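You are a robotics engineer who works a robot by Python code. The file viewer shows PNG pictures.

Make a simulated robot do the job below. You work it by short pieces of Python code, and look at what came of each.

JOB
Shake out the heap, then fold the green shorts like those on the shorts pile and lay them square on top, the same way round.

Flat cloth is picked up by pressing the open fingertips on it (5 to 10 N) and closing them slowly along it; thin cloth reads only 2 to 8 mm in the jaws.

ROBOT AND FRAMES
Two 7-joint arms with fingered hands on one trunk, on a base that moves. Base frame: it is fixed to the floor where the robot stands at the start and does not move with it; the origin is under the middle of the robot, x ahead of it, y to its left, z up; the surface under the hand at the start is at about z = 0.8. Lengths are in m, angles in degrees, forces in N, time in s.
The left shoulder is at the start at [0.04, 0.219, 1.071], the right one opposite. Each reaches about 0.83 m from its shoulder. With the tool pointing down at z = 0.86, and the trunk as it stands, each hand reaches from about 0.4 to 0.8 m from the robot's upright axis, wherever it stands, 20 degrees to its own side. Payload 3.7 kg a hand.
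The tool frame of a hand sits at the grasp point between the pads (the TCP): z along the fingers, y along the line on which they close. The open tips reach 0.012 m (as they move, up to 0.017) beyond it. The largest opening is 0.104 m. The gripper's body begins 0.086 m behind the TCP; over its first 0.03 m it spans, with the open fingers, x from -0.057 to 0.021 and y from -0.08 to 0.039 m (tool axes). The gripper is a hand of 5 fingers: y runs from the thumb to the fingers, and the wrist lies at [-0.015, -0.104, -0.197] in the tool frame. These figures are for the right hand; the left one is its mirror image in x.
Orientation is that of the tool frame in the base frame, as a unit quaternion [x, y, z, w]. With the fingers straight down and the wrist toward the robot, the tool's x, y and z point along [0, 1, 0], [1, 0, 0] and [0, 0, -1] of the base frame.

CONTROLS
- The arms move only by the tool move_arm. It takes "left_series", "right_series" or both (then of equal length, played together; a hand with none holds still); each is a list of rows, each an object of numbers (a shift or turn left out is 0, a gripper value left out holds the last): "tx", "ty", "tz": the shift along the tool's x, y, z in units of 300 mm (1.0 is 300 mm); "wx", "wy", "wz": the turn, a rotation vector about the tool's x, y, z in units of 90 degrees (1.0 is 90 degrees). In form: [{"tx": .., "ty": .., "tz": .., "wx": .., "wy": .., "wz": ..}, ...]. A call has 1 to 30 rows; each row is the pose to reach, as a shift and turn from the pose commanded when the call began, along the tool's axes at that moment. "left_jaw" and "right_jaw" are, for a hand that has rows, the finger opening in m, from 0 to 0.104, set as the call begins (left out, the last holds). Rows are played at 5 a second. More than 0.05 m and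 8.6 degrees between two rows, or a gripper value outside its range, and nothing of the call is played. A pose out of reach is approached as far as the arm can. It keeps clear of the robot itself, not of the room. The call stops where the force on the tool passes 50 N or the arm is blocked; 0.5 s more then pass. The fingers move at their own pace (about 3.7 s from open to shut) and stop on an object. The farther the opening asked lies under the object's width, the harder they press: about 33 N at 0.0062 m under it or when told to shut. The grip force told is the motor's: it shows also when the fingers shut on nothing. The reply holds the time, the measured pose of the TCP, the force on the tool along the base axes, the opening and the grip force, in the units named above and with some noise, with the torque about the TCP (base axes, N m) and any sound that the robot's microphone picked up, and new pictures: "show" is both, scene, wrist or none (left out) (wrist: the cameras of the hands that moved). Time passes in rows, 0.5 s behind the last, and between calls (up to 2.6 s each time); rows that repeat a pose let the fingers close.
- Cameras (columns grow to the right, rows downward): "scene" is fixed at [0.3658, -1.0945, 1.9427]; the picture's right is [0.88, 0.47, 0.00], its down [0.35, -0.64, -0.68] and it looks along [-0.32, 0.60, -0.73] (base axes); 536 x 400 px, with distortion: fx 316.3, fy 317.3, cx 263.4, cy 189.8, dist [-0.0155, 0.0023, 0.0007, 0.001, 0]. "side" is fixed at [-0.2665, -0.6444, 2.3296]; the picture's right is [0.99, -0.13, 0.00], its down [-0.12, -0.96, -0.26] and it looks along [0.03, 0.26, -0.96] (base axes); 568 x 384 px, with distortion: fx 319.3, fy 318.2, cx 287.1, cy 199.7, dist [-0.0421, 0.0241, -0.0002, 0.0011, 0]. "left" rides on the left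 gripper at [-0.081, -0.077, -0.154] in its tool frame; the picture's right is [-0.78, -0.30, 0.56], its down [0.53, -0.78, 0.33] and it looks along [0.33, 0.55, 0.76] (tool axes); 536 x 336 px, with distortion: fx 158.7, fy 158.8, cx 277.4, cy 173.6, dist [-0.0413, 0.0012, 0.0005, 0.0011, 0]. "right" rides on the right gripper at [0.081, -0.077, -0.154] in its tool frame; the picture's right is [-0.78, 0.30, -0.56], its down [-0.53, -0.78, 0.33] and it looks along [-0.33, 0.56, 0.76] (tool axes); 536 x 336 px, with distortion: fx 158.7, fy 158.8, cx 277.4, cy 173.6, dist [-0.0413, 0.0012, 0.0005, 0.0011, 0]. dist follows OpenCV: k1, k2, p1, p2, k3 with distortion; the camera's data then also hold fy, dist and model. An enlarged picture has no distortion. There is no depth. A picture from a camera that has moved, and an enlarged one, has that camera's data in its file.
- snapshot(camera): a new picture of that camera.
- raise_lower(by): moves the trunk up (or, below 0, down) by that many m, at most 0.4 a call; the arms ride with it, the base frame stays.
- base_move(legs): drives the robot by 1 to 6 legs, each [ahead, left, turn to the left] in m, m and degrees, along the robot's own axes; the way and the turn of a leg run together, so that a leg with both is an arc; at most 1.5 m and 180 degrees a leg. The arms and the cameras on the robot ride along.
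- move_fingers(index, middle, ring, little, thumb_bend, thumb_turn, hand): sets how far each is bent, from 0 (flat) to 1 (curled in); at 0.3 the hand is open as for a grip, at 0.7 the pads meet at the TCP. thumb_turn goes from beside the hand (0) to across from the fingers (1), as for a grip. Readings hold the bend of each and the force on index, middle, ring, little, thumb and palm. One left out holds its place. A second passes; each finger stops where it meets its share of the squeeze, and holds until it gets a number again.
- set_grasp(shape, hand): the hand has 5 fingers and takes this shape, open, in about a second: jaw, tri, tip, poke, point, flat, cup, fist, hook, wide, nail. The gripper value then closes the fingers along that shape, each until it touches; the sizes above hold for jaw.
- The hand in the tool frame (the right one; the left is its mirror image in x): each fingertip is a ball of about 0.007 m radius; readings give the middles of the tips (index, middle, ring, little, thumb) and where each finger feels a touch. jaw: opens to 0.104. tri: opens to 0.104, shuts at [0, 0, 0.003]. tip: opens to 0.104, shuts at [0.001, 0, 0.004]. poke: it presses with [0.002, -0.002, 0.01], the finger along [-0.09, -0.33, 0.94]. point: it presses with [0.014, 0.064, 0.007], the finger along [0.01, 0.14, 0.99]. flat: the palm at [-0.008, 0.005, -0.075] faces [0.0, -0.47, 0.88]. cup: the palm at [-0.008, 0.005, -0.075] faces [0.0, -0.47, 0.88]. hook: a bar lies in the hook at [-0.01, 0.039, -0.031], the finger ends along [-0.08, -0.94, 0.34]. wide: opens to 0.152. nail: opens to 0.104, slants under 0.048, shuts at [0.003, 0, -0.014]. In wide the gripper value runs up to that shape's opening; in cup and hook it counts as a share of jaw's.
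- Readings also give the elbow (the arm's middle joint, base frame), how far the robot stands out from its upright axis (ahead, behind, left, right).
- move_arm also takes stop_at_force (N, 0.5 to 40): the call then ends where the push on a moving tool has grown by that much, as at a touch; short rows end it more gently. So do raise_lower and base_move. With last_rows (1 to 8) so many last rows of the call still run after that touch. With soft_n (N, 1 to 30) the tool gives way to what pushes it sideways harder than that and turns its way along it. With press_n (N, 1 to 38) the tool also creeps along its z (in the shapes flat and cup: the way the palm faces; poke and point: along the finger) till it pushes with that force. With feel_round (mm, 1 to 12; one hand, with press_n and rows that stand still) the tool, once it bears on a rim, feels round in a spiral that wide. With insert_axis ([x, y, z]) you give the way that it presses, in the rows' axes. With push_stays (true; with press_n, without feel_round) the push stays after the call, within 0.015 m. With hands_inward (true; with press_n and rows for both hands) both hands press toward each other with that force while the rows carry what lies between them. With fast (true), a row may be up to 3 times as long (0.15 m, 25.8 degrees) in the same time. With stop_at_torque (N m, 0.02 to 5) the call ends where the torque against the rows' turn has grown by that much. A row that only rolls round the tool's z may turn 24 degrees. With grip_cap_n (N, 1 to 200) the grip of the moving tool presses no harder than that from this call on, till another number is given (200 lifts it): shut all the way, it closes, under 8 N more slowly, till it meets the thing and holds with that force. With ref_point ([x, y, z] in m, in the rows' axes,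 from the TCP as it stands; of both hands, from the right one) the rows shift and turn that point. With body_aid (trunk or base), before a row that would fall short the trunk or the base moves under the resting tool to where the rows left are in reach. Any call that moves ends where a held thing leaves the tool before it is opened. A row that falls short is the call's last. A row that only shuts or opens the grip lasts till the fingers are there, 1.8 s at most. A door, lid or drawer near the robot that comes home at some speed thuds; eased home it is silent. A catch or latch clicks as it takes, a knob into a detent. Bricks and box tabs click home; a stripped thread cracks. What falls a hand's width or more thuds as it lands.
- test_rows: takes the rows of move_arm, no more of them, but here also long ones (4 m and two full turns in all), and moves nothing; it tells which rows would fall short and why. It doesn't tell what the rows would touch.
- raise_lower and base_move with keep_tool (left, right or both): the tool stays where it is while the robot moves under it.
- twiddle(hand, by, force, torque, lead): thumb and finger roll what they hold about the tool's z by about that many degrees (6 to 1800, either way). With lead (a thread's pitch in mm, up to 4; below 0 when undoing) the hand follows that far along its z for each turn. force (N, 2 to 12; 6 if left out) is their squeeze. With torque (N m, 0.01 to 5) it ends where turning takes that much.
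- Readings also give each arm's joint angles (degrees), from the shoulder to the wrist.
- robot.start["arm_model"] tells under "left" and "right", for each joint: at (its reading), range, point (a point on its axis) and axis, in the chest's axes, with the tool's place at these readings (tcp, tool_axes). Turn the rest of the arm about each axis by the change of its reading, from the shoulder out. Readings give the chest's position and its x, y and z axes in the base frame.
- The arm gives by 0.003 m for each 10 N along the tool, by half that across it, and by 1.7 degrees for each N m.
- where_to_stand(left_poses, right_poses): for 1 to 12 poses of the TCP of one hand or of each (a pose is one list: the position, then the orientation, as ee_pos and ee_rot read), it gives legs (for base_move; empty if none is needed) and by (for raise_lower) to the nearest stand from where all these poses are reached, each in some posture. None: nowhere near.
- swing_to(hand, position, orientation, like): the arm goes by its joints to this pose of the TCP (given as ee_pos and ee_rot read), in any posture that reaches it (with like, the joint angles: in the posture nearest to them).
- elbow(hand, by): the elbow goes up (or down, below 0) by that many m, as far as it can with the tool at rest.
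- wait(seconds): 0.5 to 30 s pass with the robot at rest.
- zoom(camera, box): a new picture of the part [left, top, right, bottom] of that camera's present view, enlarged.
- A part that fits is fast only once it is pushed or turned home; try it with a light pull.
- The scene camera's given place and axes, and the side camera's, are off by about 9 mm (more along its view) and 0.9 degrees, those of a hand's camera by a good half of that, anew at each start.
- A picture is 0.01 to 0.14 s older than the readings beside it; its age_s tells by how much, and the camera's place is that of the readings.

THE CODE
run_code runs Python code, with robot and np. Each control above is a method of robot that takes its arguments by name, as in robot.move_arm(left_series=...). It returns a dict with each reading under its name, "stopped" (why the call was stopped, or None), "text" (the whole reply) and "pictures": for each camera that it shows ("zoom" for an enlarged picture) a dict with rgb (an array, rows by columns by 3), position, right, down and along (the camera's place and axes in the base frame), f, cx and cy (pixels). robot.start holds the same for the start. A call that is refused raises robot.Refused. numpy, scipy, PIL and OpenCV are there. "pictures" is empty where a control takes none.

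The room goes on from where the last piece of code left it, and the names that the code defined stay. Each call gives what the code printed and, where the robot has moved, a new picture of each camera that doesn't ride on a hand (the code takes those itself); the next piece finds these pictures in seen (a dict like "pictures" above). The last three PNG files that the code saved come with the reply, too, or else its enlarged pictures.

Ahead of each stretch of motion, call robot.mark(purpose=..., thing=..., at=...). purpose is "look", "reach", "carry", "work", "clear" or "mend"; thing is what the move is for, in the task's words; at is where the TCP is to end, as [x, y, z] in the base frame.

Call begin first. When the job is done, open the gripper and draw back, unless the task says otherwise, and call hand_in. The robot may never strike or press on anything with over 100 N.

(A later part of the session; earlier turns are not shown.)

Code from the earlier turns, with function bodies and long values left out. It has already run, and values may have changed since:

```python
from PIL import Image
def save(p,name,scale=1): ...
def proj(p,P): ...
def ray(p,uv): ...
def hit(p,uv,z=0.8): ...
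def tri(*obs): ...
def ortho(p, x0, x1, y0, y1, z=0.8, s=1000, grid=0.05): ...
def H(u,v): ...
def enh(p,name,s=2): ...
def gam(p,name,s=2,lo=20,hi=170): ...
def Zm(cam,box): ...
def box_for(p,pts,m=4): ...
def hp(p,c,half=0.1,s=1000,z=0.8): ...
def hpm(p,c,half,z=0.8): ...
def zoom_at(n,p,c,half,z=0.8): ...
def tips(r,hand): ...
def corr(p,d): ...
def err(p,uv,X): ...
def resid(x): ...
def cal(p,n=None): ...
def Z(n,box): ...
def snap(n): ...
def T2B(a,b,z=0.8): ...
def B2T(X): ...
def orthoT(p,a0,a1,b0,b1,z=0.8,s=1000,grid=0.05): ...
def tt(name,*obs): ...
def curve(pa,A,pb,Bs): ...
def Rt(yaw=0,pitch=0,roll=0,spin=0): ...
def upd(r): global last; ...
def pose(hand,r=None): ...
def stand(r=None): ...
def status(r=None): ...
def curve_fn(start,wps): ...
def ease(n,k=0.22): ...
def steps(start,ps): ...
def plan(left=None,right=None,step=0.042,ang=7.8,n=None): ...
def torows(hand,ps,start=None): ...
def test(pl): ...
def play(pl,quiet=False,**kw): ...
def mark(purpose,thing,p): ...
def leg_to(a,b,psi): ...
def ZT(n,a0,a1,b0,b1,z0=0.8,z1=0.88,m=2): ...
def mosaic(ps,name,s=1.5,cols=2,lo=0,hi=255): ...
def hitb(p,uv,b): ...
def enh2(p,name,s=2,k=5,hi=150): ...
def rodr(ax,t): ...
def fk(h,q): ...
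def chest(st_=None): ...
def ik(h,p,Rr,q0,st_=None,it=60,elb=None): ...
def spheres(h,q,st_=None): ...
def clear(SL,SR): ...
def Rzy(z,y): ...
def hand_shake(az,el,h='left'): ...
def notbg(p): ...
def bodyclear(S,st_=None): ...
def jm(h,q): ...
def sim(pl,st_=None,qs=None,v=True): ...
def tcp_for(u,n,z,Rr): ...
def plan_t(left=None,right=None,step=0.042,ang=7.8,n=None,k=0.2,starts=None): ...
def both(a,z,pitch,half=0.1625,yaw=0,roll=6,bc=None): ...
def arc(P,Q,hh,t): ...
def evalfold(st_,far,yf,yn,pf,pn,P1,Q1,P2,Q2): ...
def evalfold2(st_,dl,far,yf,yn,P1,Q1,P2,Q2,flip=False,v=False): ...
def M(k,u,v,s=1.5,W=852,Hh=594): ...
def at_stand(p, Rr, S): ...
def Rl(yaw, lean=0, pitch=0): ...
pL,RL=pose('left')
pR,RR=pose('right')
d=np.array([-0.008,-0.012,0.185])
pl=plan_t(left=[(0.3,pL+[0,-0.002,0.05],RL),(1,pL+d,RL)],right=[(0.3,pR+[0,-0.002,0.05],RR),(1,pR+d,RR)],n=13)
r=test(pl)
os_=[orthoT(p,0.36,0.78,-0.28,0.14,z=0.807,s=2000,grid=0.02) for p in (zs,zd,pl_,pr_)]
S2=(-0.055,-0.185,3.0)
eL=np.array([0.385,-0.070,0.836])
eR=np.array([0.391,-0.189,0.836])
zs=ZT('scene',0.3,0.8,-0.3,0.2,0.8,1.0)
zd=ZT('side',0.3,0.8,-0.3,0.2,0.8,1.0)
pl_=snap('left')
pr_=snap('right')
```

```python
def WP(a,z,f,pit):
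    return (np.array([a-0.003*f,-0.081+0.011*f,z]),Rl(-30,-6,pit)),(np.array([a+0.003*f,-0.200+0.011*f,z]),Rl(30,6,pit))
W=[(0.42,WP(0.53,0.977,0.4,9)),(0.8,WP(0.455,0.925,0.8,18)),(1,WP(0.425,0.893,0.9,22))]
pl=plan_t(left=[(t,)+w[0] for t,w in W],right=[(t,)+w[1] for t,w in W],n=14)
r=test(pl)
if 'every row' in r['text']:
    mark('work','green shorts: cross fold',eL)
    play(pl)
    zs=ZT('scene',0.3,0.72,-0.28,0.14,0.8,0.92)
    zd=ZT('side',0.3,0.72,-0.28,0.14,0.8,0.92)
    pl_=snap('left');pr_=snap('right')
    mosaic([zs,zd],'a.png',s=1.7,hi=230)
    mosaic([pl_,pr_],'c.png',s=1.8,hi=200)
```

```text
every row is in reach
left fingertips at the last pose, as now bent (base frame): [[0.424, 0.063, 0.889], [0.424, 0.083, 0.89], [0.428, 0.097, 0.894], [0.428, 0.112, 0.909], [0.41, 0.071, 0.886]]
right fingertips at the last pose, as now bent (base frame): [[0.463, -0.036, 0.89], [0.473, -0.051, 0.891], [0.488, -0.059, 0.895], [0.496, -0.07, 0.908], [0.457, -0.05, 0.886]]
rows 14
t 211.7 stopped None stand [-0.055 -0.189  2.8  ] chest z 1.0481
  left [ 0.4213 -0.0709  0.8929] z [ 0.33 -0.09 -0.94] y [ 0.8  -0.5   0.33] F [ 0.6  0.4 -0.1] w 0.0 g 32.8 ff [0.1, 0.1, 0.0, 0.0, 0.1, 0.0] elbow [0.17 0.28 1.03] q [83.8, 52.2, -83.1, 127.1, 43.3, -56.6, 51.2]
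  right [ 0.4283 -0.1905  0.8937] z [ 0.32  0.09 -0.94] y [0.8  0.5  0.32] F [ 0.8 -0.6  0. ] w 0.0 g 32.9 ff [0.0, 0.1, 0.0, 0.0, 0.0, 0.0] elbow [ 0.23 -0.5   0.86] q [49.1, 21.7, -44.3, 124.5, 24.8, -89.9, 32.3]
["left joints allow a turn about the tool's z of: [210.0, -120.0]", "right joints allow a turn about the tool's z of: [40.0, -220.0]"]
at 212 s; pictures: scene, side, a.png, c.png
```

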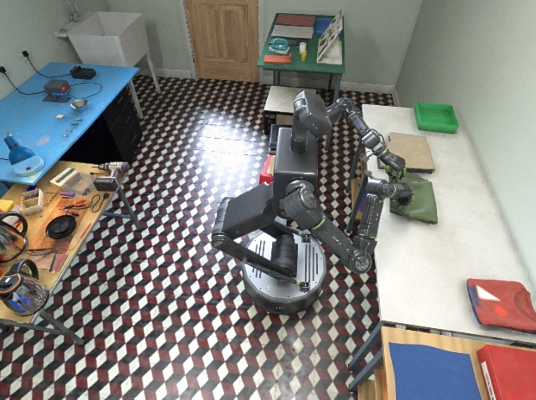

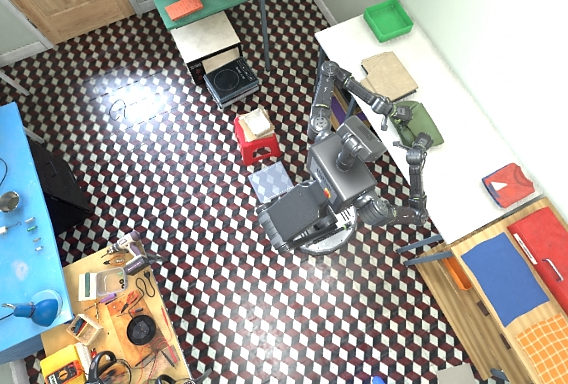

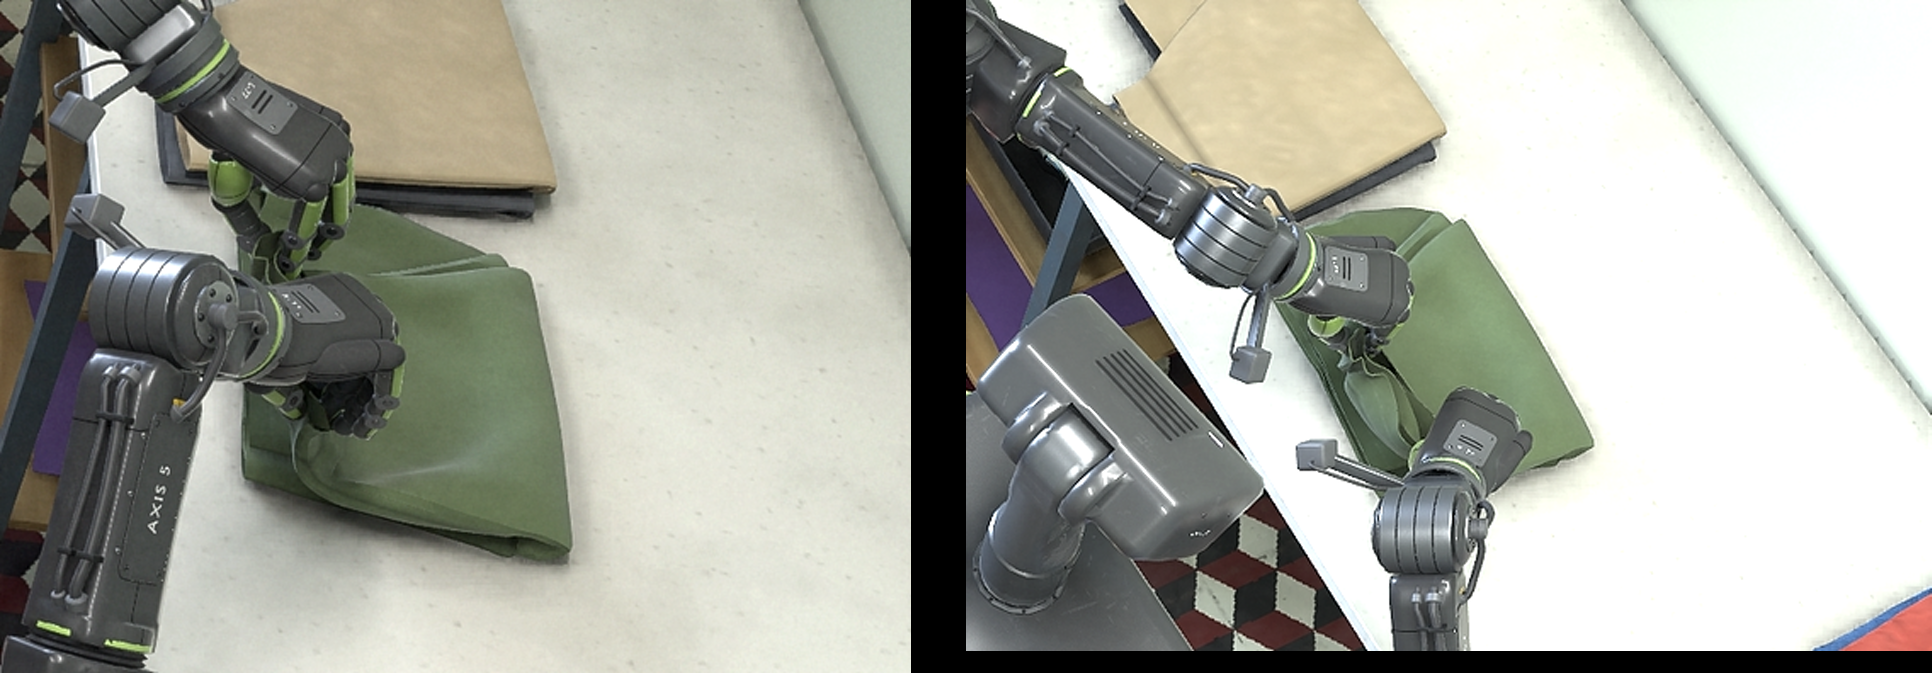

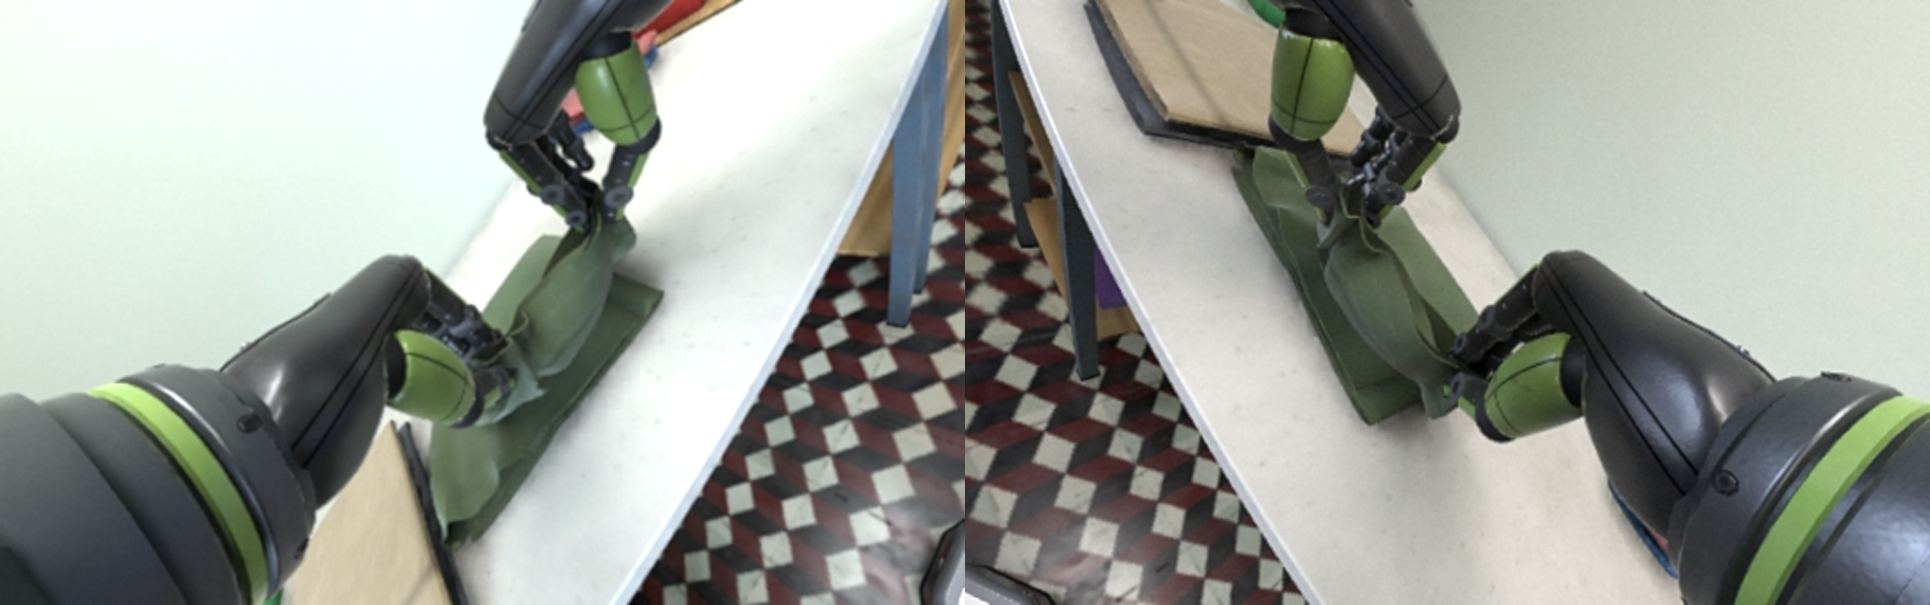

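```python
os_=[orthoT(p,0.33,0.70,-0.28,0.14,z=0.815,s=2200,grid=0.02) for p in (zs,zd)]
Image.fromarray(np.hstack(os_)).save('a.png')
```

```text
at 212 s; pictures: a.png
```

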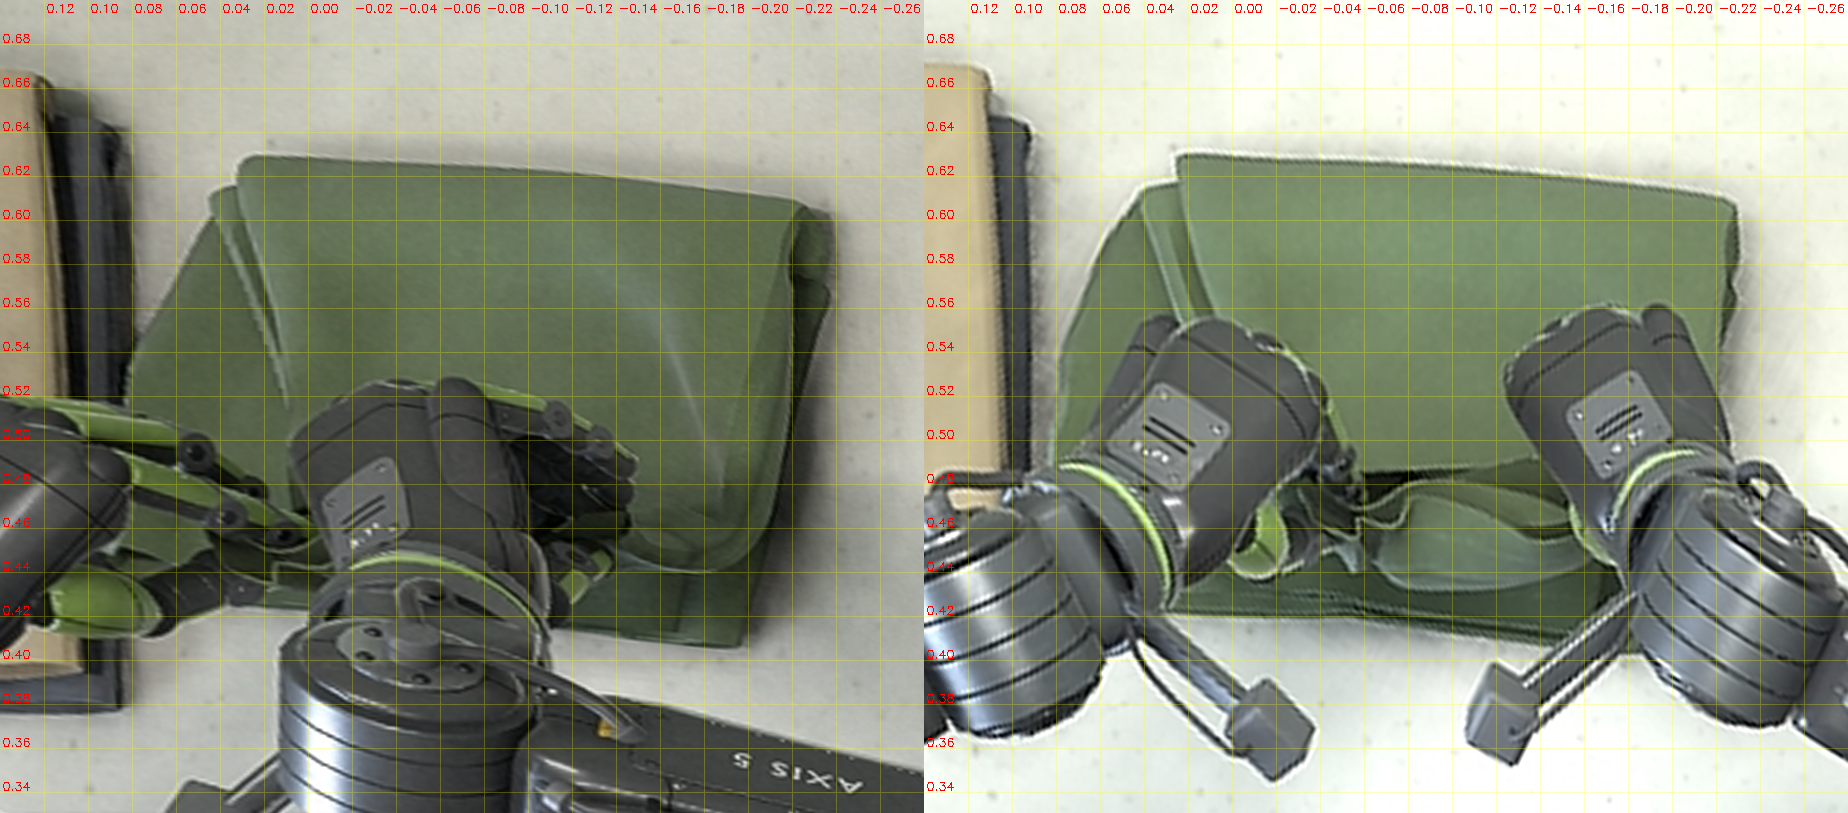

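```python
eL=np.array([0.379,-0.068,0.834]);eR=np.array([0.380,-0.187,0.834])
pl=plan_t(left=[(0.55,(0.392,-0.069,0.862),Rl(-30,-6,25)),(1,eL,Rl(-30,-6,26))],right=[(0.55,(0.396,-0.188,0.862),Rl(30,6,25)),(1,eR,Rl(30,6,26))],n=7)
r=test(pl)
q=sim(pl,v=False);SR=spheres('right',q['right']);print(SR[:12].round(3))
if 'every row' in r['text']:
    mark('work','green shorts: cross fold',eL)
    play(pl)
    zs=ZT('scene',0.3,0.68,-0.28,0.14,0.8,0.88)
    zd=ZT('side',0.3,0.68,-0.28,0.14,0.8,0.88)
    pl_=snap('left');pr_=snap('right')
    mosaic([zs,zd],'a.png',s=1.7,hi=230)
    mosaic([pl_,pr_],'c.png',s=1.8,hi=200)
    os_=[orthoT(p,0.31,0.68,-0.28,0.14,z=0.815,s=2200,grid=0.02) for p in (zs,zd)]
    Image.fromarray(np.hstack(os_)).save('b.png')
```

```text
every row is in reach
left fingertips at the last pose, as now bent (base frame): [[0.384, 0.052, 0.83], [0.383, 0.071, 0.832], [0.387, 0.085, 0.836], [0.386, 0.1, 0.852], [0.371, 0.06, 0.827]]
right fingertips at the last pose, as now bent (base frame): [[0.417, -0.048, 0.83], [0.427, -0.063, 0.831], [0.441, -0.071, 0.836], [0.449, -0.083, 0.85], [0.411, -0.062, 0.825]]
[[ 0.052 -0.442  1.007  0.05 ]
 [ 0.095 -0.469  0.975  0.05 ]
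 [ 0.138 -0.495  0.944  0.05 ]
 [ 0.182 -0.521  0.912  0.05 ]
 [ 0.225 -0.547  0.881  0.05 ]
 [ 0.226 -0.506  0.895  0.045]
 [ 0.226 -0.467  0.909  0.045]
 [ 0.227 -0.427  0.923  0.045]
 [ 0.227 -0.388  0.936  0.045]
 [ 0.228 -0.349  0.95   0.045]
 [ 0.229 -0.309  0.963  0.045]
 [ 0.229 -0.27   0.977  0.045]]
rows 7
t 213.8 stopped None stand [-0.055 -0.189  2.8  ] chest z 1.049
  left [ 0.3793 -0.0684  0.834 ] z [ 0.39 -0.09 -0.92] y [ 0.78 -0.5   0.38] F [0.7 0.4 0.6] w 0.0 g 32.7 ff [0.0, 0.1, 0.2, 0.0, 0.1, 0.1] elbow [0.14 0.29 0.99] q [71.6, 56.0, -87.1, 136.0, 20.0, -56.7, 61.0]
  right [ 0.3801 -0.187   0.8334] z [ 0.39  0.09 -0.92] y [0.78 0.5  0.38] F [1.  0.2 1.1] w 0.0 g 32.8 ff [0.0, 0.0, 0.0, 0.0, 0.1, 0.1] elbow [ 0.18 -0.52  0.82] q [36.6, 25.3, -52.6, 133.3, 8.1, -84.5, 36.5]
["left joints allow a turn about the tool's z of: [40.0, -60.0]", "right joints allow a turn about the tool's z of: [60.0, -250.0]"]
at 214 s; pictures: scene, side, a.png, c.png, b.png
```

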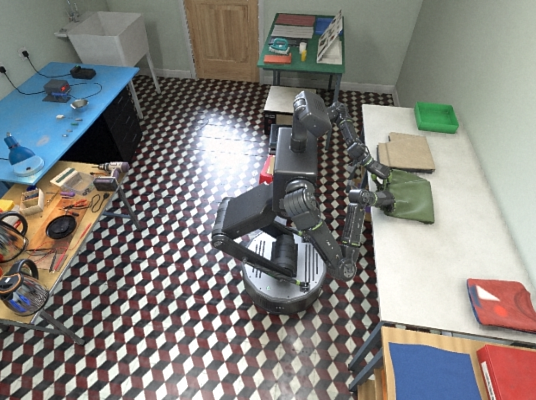

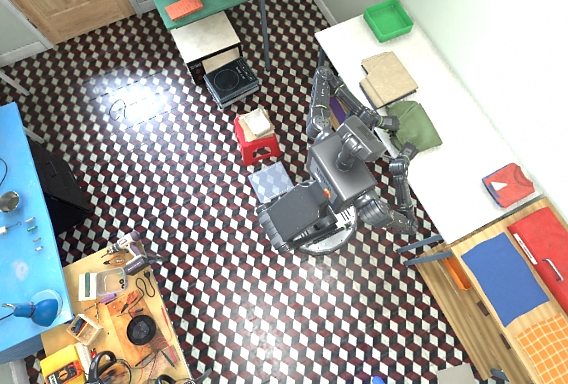

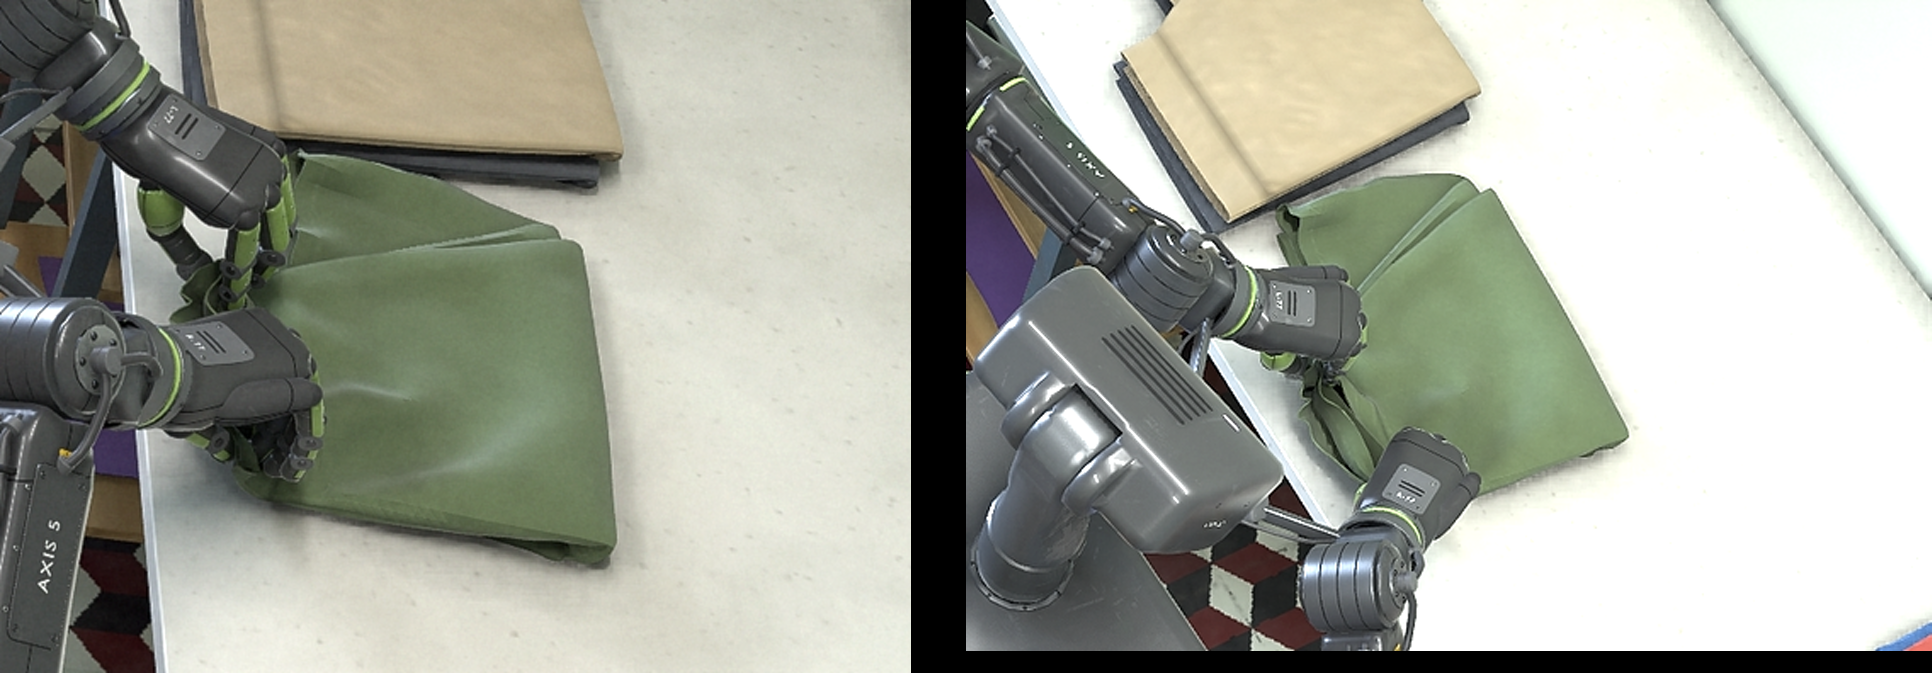

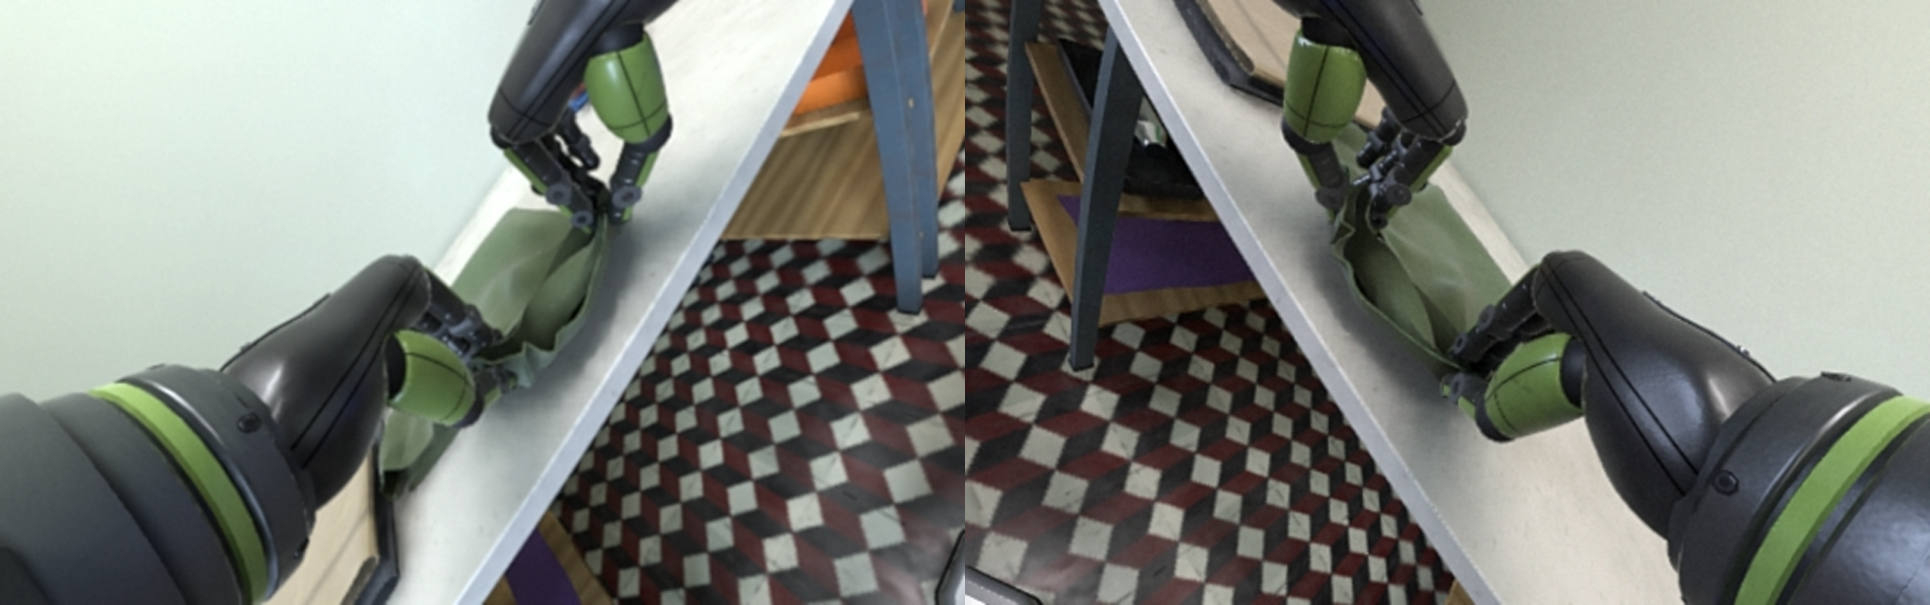

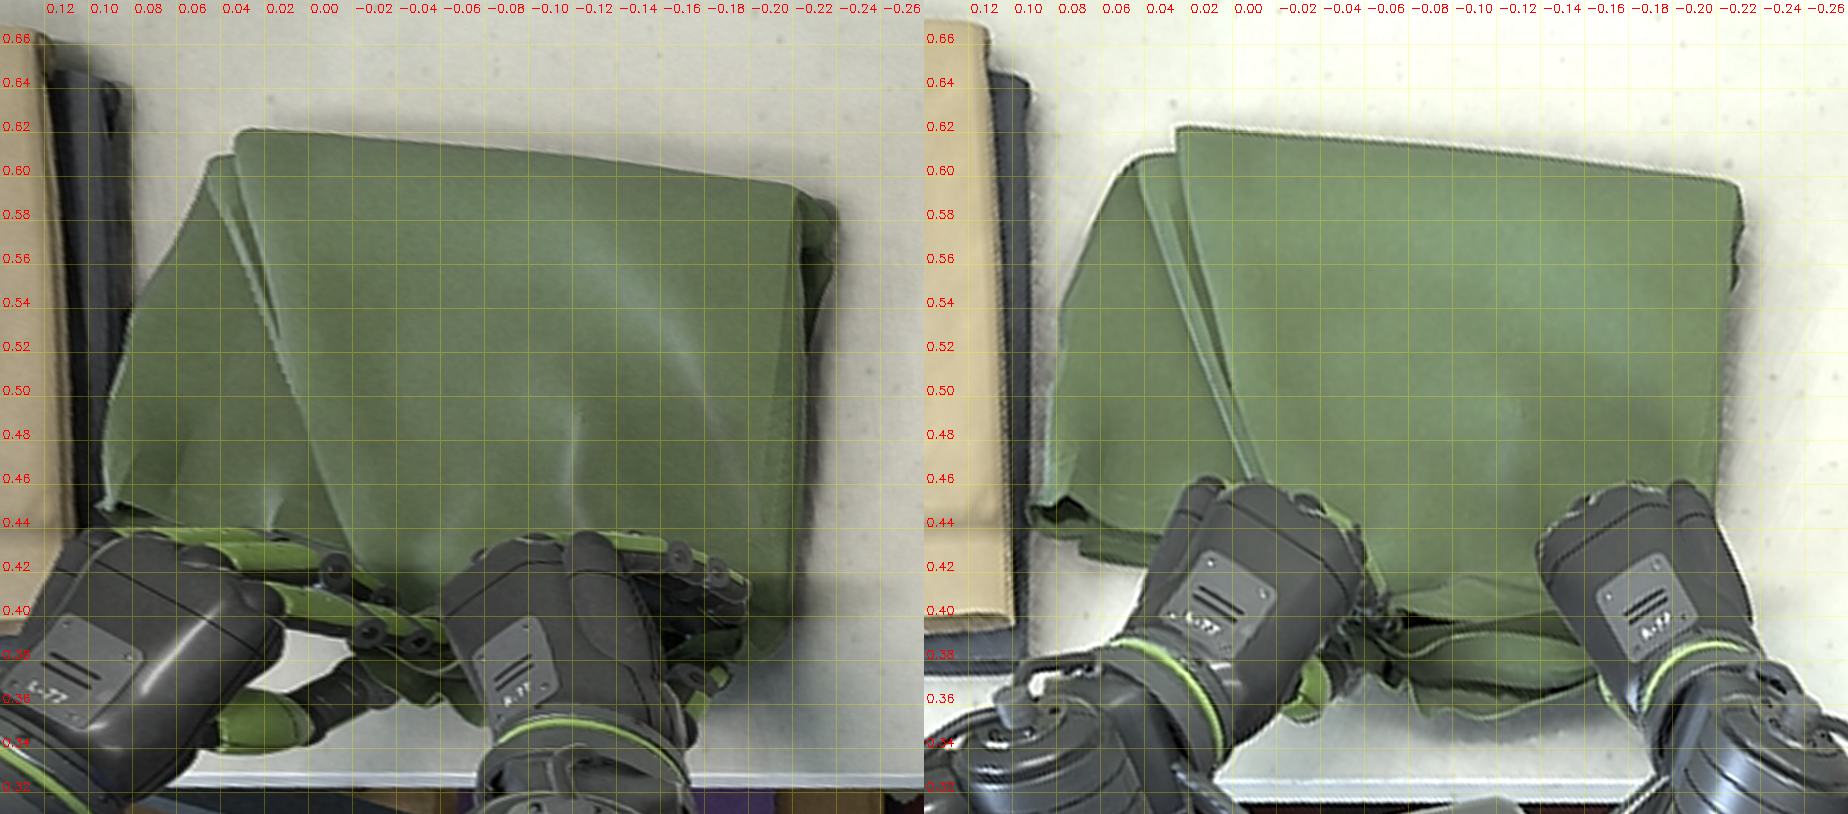

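```python
pL,RL=pose('left');pR,RR=pose('right')
sw=plan_t(left=[(0.45,pL+[-0.018,0.002,0.03],Rl(-30,-6,20)),(1,pL+[-0.01,0.012,0.085],Rl(-28,-6,10))],
          right=[(0.45,pR+[-0.018,-0.002,0.03],Rl(30,6,20)),(1,pR+[-0.01,-0.008,0.085],Rl(28,6,10))],n=7)
pl={'left':[(pL,RL)]*4+sw['left'],'right':[(pR,RR)]*4+sw['right']}
r=test(pl)
if 'every row' in r['text']:
    mark('clear','green shorts',sw['left'][-1][0])
    play(pl,left_jaw=0.04,right_jaw=0.04)
    zs=ZT('scene',0.3,0.68,-0.28,0.14,0.8,0.88)
    zd=ZT('side',0.3,0.68,-0.28,0.14,0.8,0.88)
    pl_=snap('left');pr_=snap('right')
    mosaic([zs,zd],'a.png',s=1.7,hi=230)
    mosaic([pl_,pr_],'c.png',s=1.8,hi=200)
```

```text
every row is in reach
left fingertips at the last pose, as now bent (base frame): [[0.371, 0.059, 0.916], [0.368, 0.079, 0.915], [0.373, 0.094, 0.917], [0.375, 0.11, 0.931], [0.356, 0.067, 0.915]]
right fingertips at the last pose, as now bent (base frame): [[0.409, -0.059, 0.915], [0.419, -0.074, 0.915], [0.434, -0.083, 0.916], [0.444, -0.094, 0.929], [0.402, -0.074, 0.914]]
rows 11
t 217.3 stopped None stand [-0.055 -0.189  2.8  ] chest z 1.0491
  left [ 0.3696 -0.0561  0.9185] z [ 0.12 -0.09 -0.99] y [ 0.87 -0.47  0.15] F [0.1 0.4 0. ] w 0.0408 g 0.0 ff [0.1, 0.0, 0.0, 0.1, 0.1, 0.1] elbow [0.16 0.29 1.05] q [90.0, 55.2, -78.9, 130.3, 64.8, -65.7, 49.8]
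  right [ 0.3694 -0.1949  0.9181] z [ 0.12  0.09 -0.99] y [0.87 0.47 0.15] F [ 0.1 -0.3  0. ] w 0.0402 g 0.1 ff [0.0, 0.0, 0.0, 0.0, 0.0, 0.1] elbow [ 0.26 -0.48  0.89] q [54.8, 18.6, -40.9, 129.0, 38.0, -107.3, 41.9]
["left joints allow a turn about the tool's z of: [210.0, -120.0]", "right joints allow a turn about the tool's z of: [110.0, -220.0]"]
at 217 s; pictures: scene, side, a.png, c.png
```

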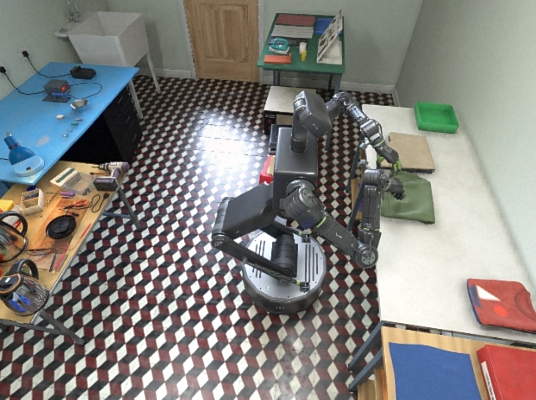

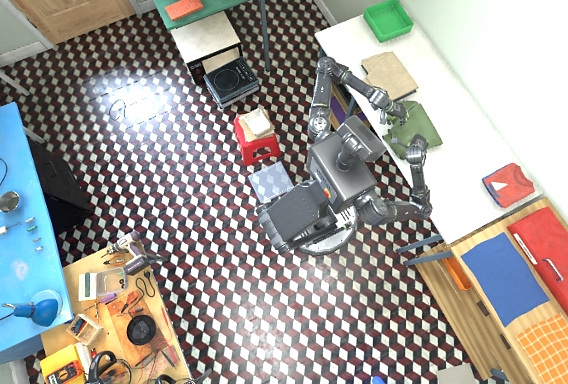

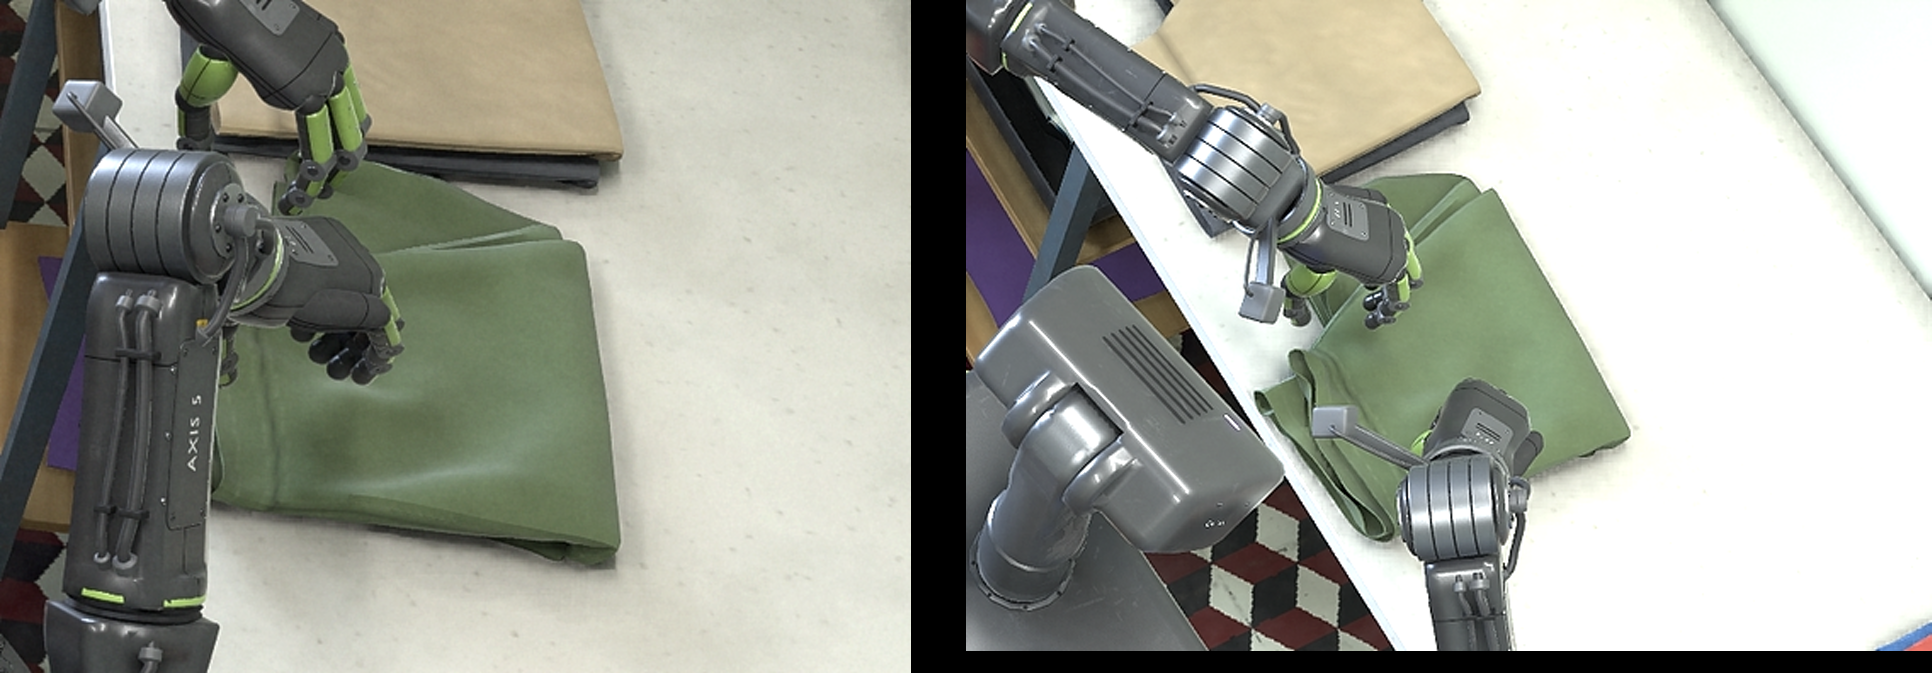

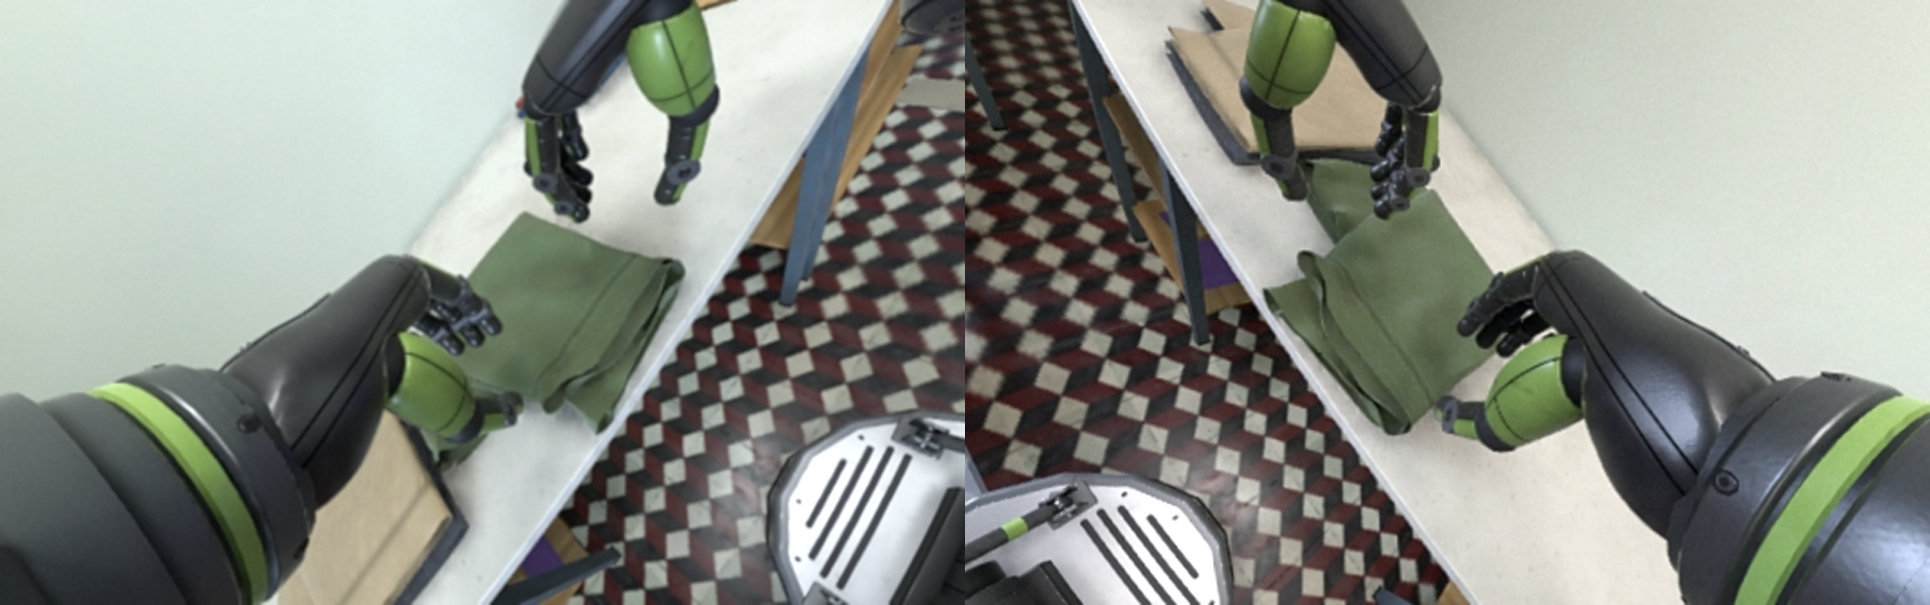

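```python
wC=ZT('left',0.31,0.62,-0.24,0.08,0.8,0.83);wD=ZT('right',0.31,0.62,-0.24,0.08,0.8,0.83)
os_=[orthoT(p,0.30,0.66,-0.28,0.14,z=0.814,s=2200,grid=0.02) for p in (zs,zd,wC,wD)]
Image.fromarray(np.vstack([np.hstack(os_[:2]),np.hstack(os_[2:])])).save('a.png')
c1=ZT('scene',0.53,0.63,-0.25,-0.17,0.8,0.83);c2=ZT('side',0.53,0.64,-0.02,0.08,0.8,0.83)
c3=ZT('right',0.32,0.44,-0.13,-0.02,0.8,0.83);c4=ZT('left',0.32,0.44,-0.22,-0.02,0.8,0.83)
mosaic([enh2(z,None,s=1,k=1.2,hi=200) for z in (c1,c2,c3,c4)],'b.png',s=1.6)
```

```text
at 217 s; pictures: a.png, b.png
```

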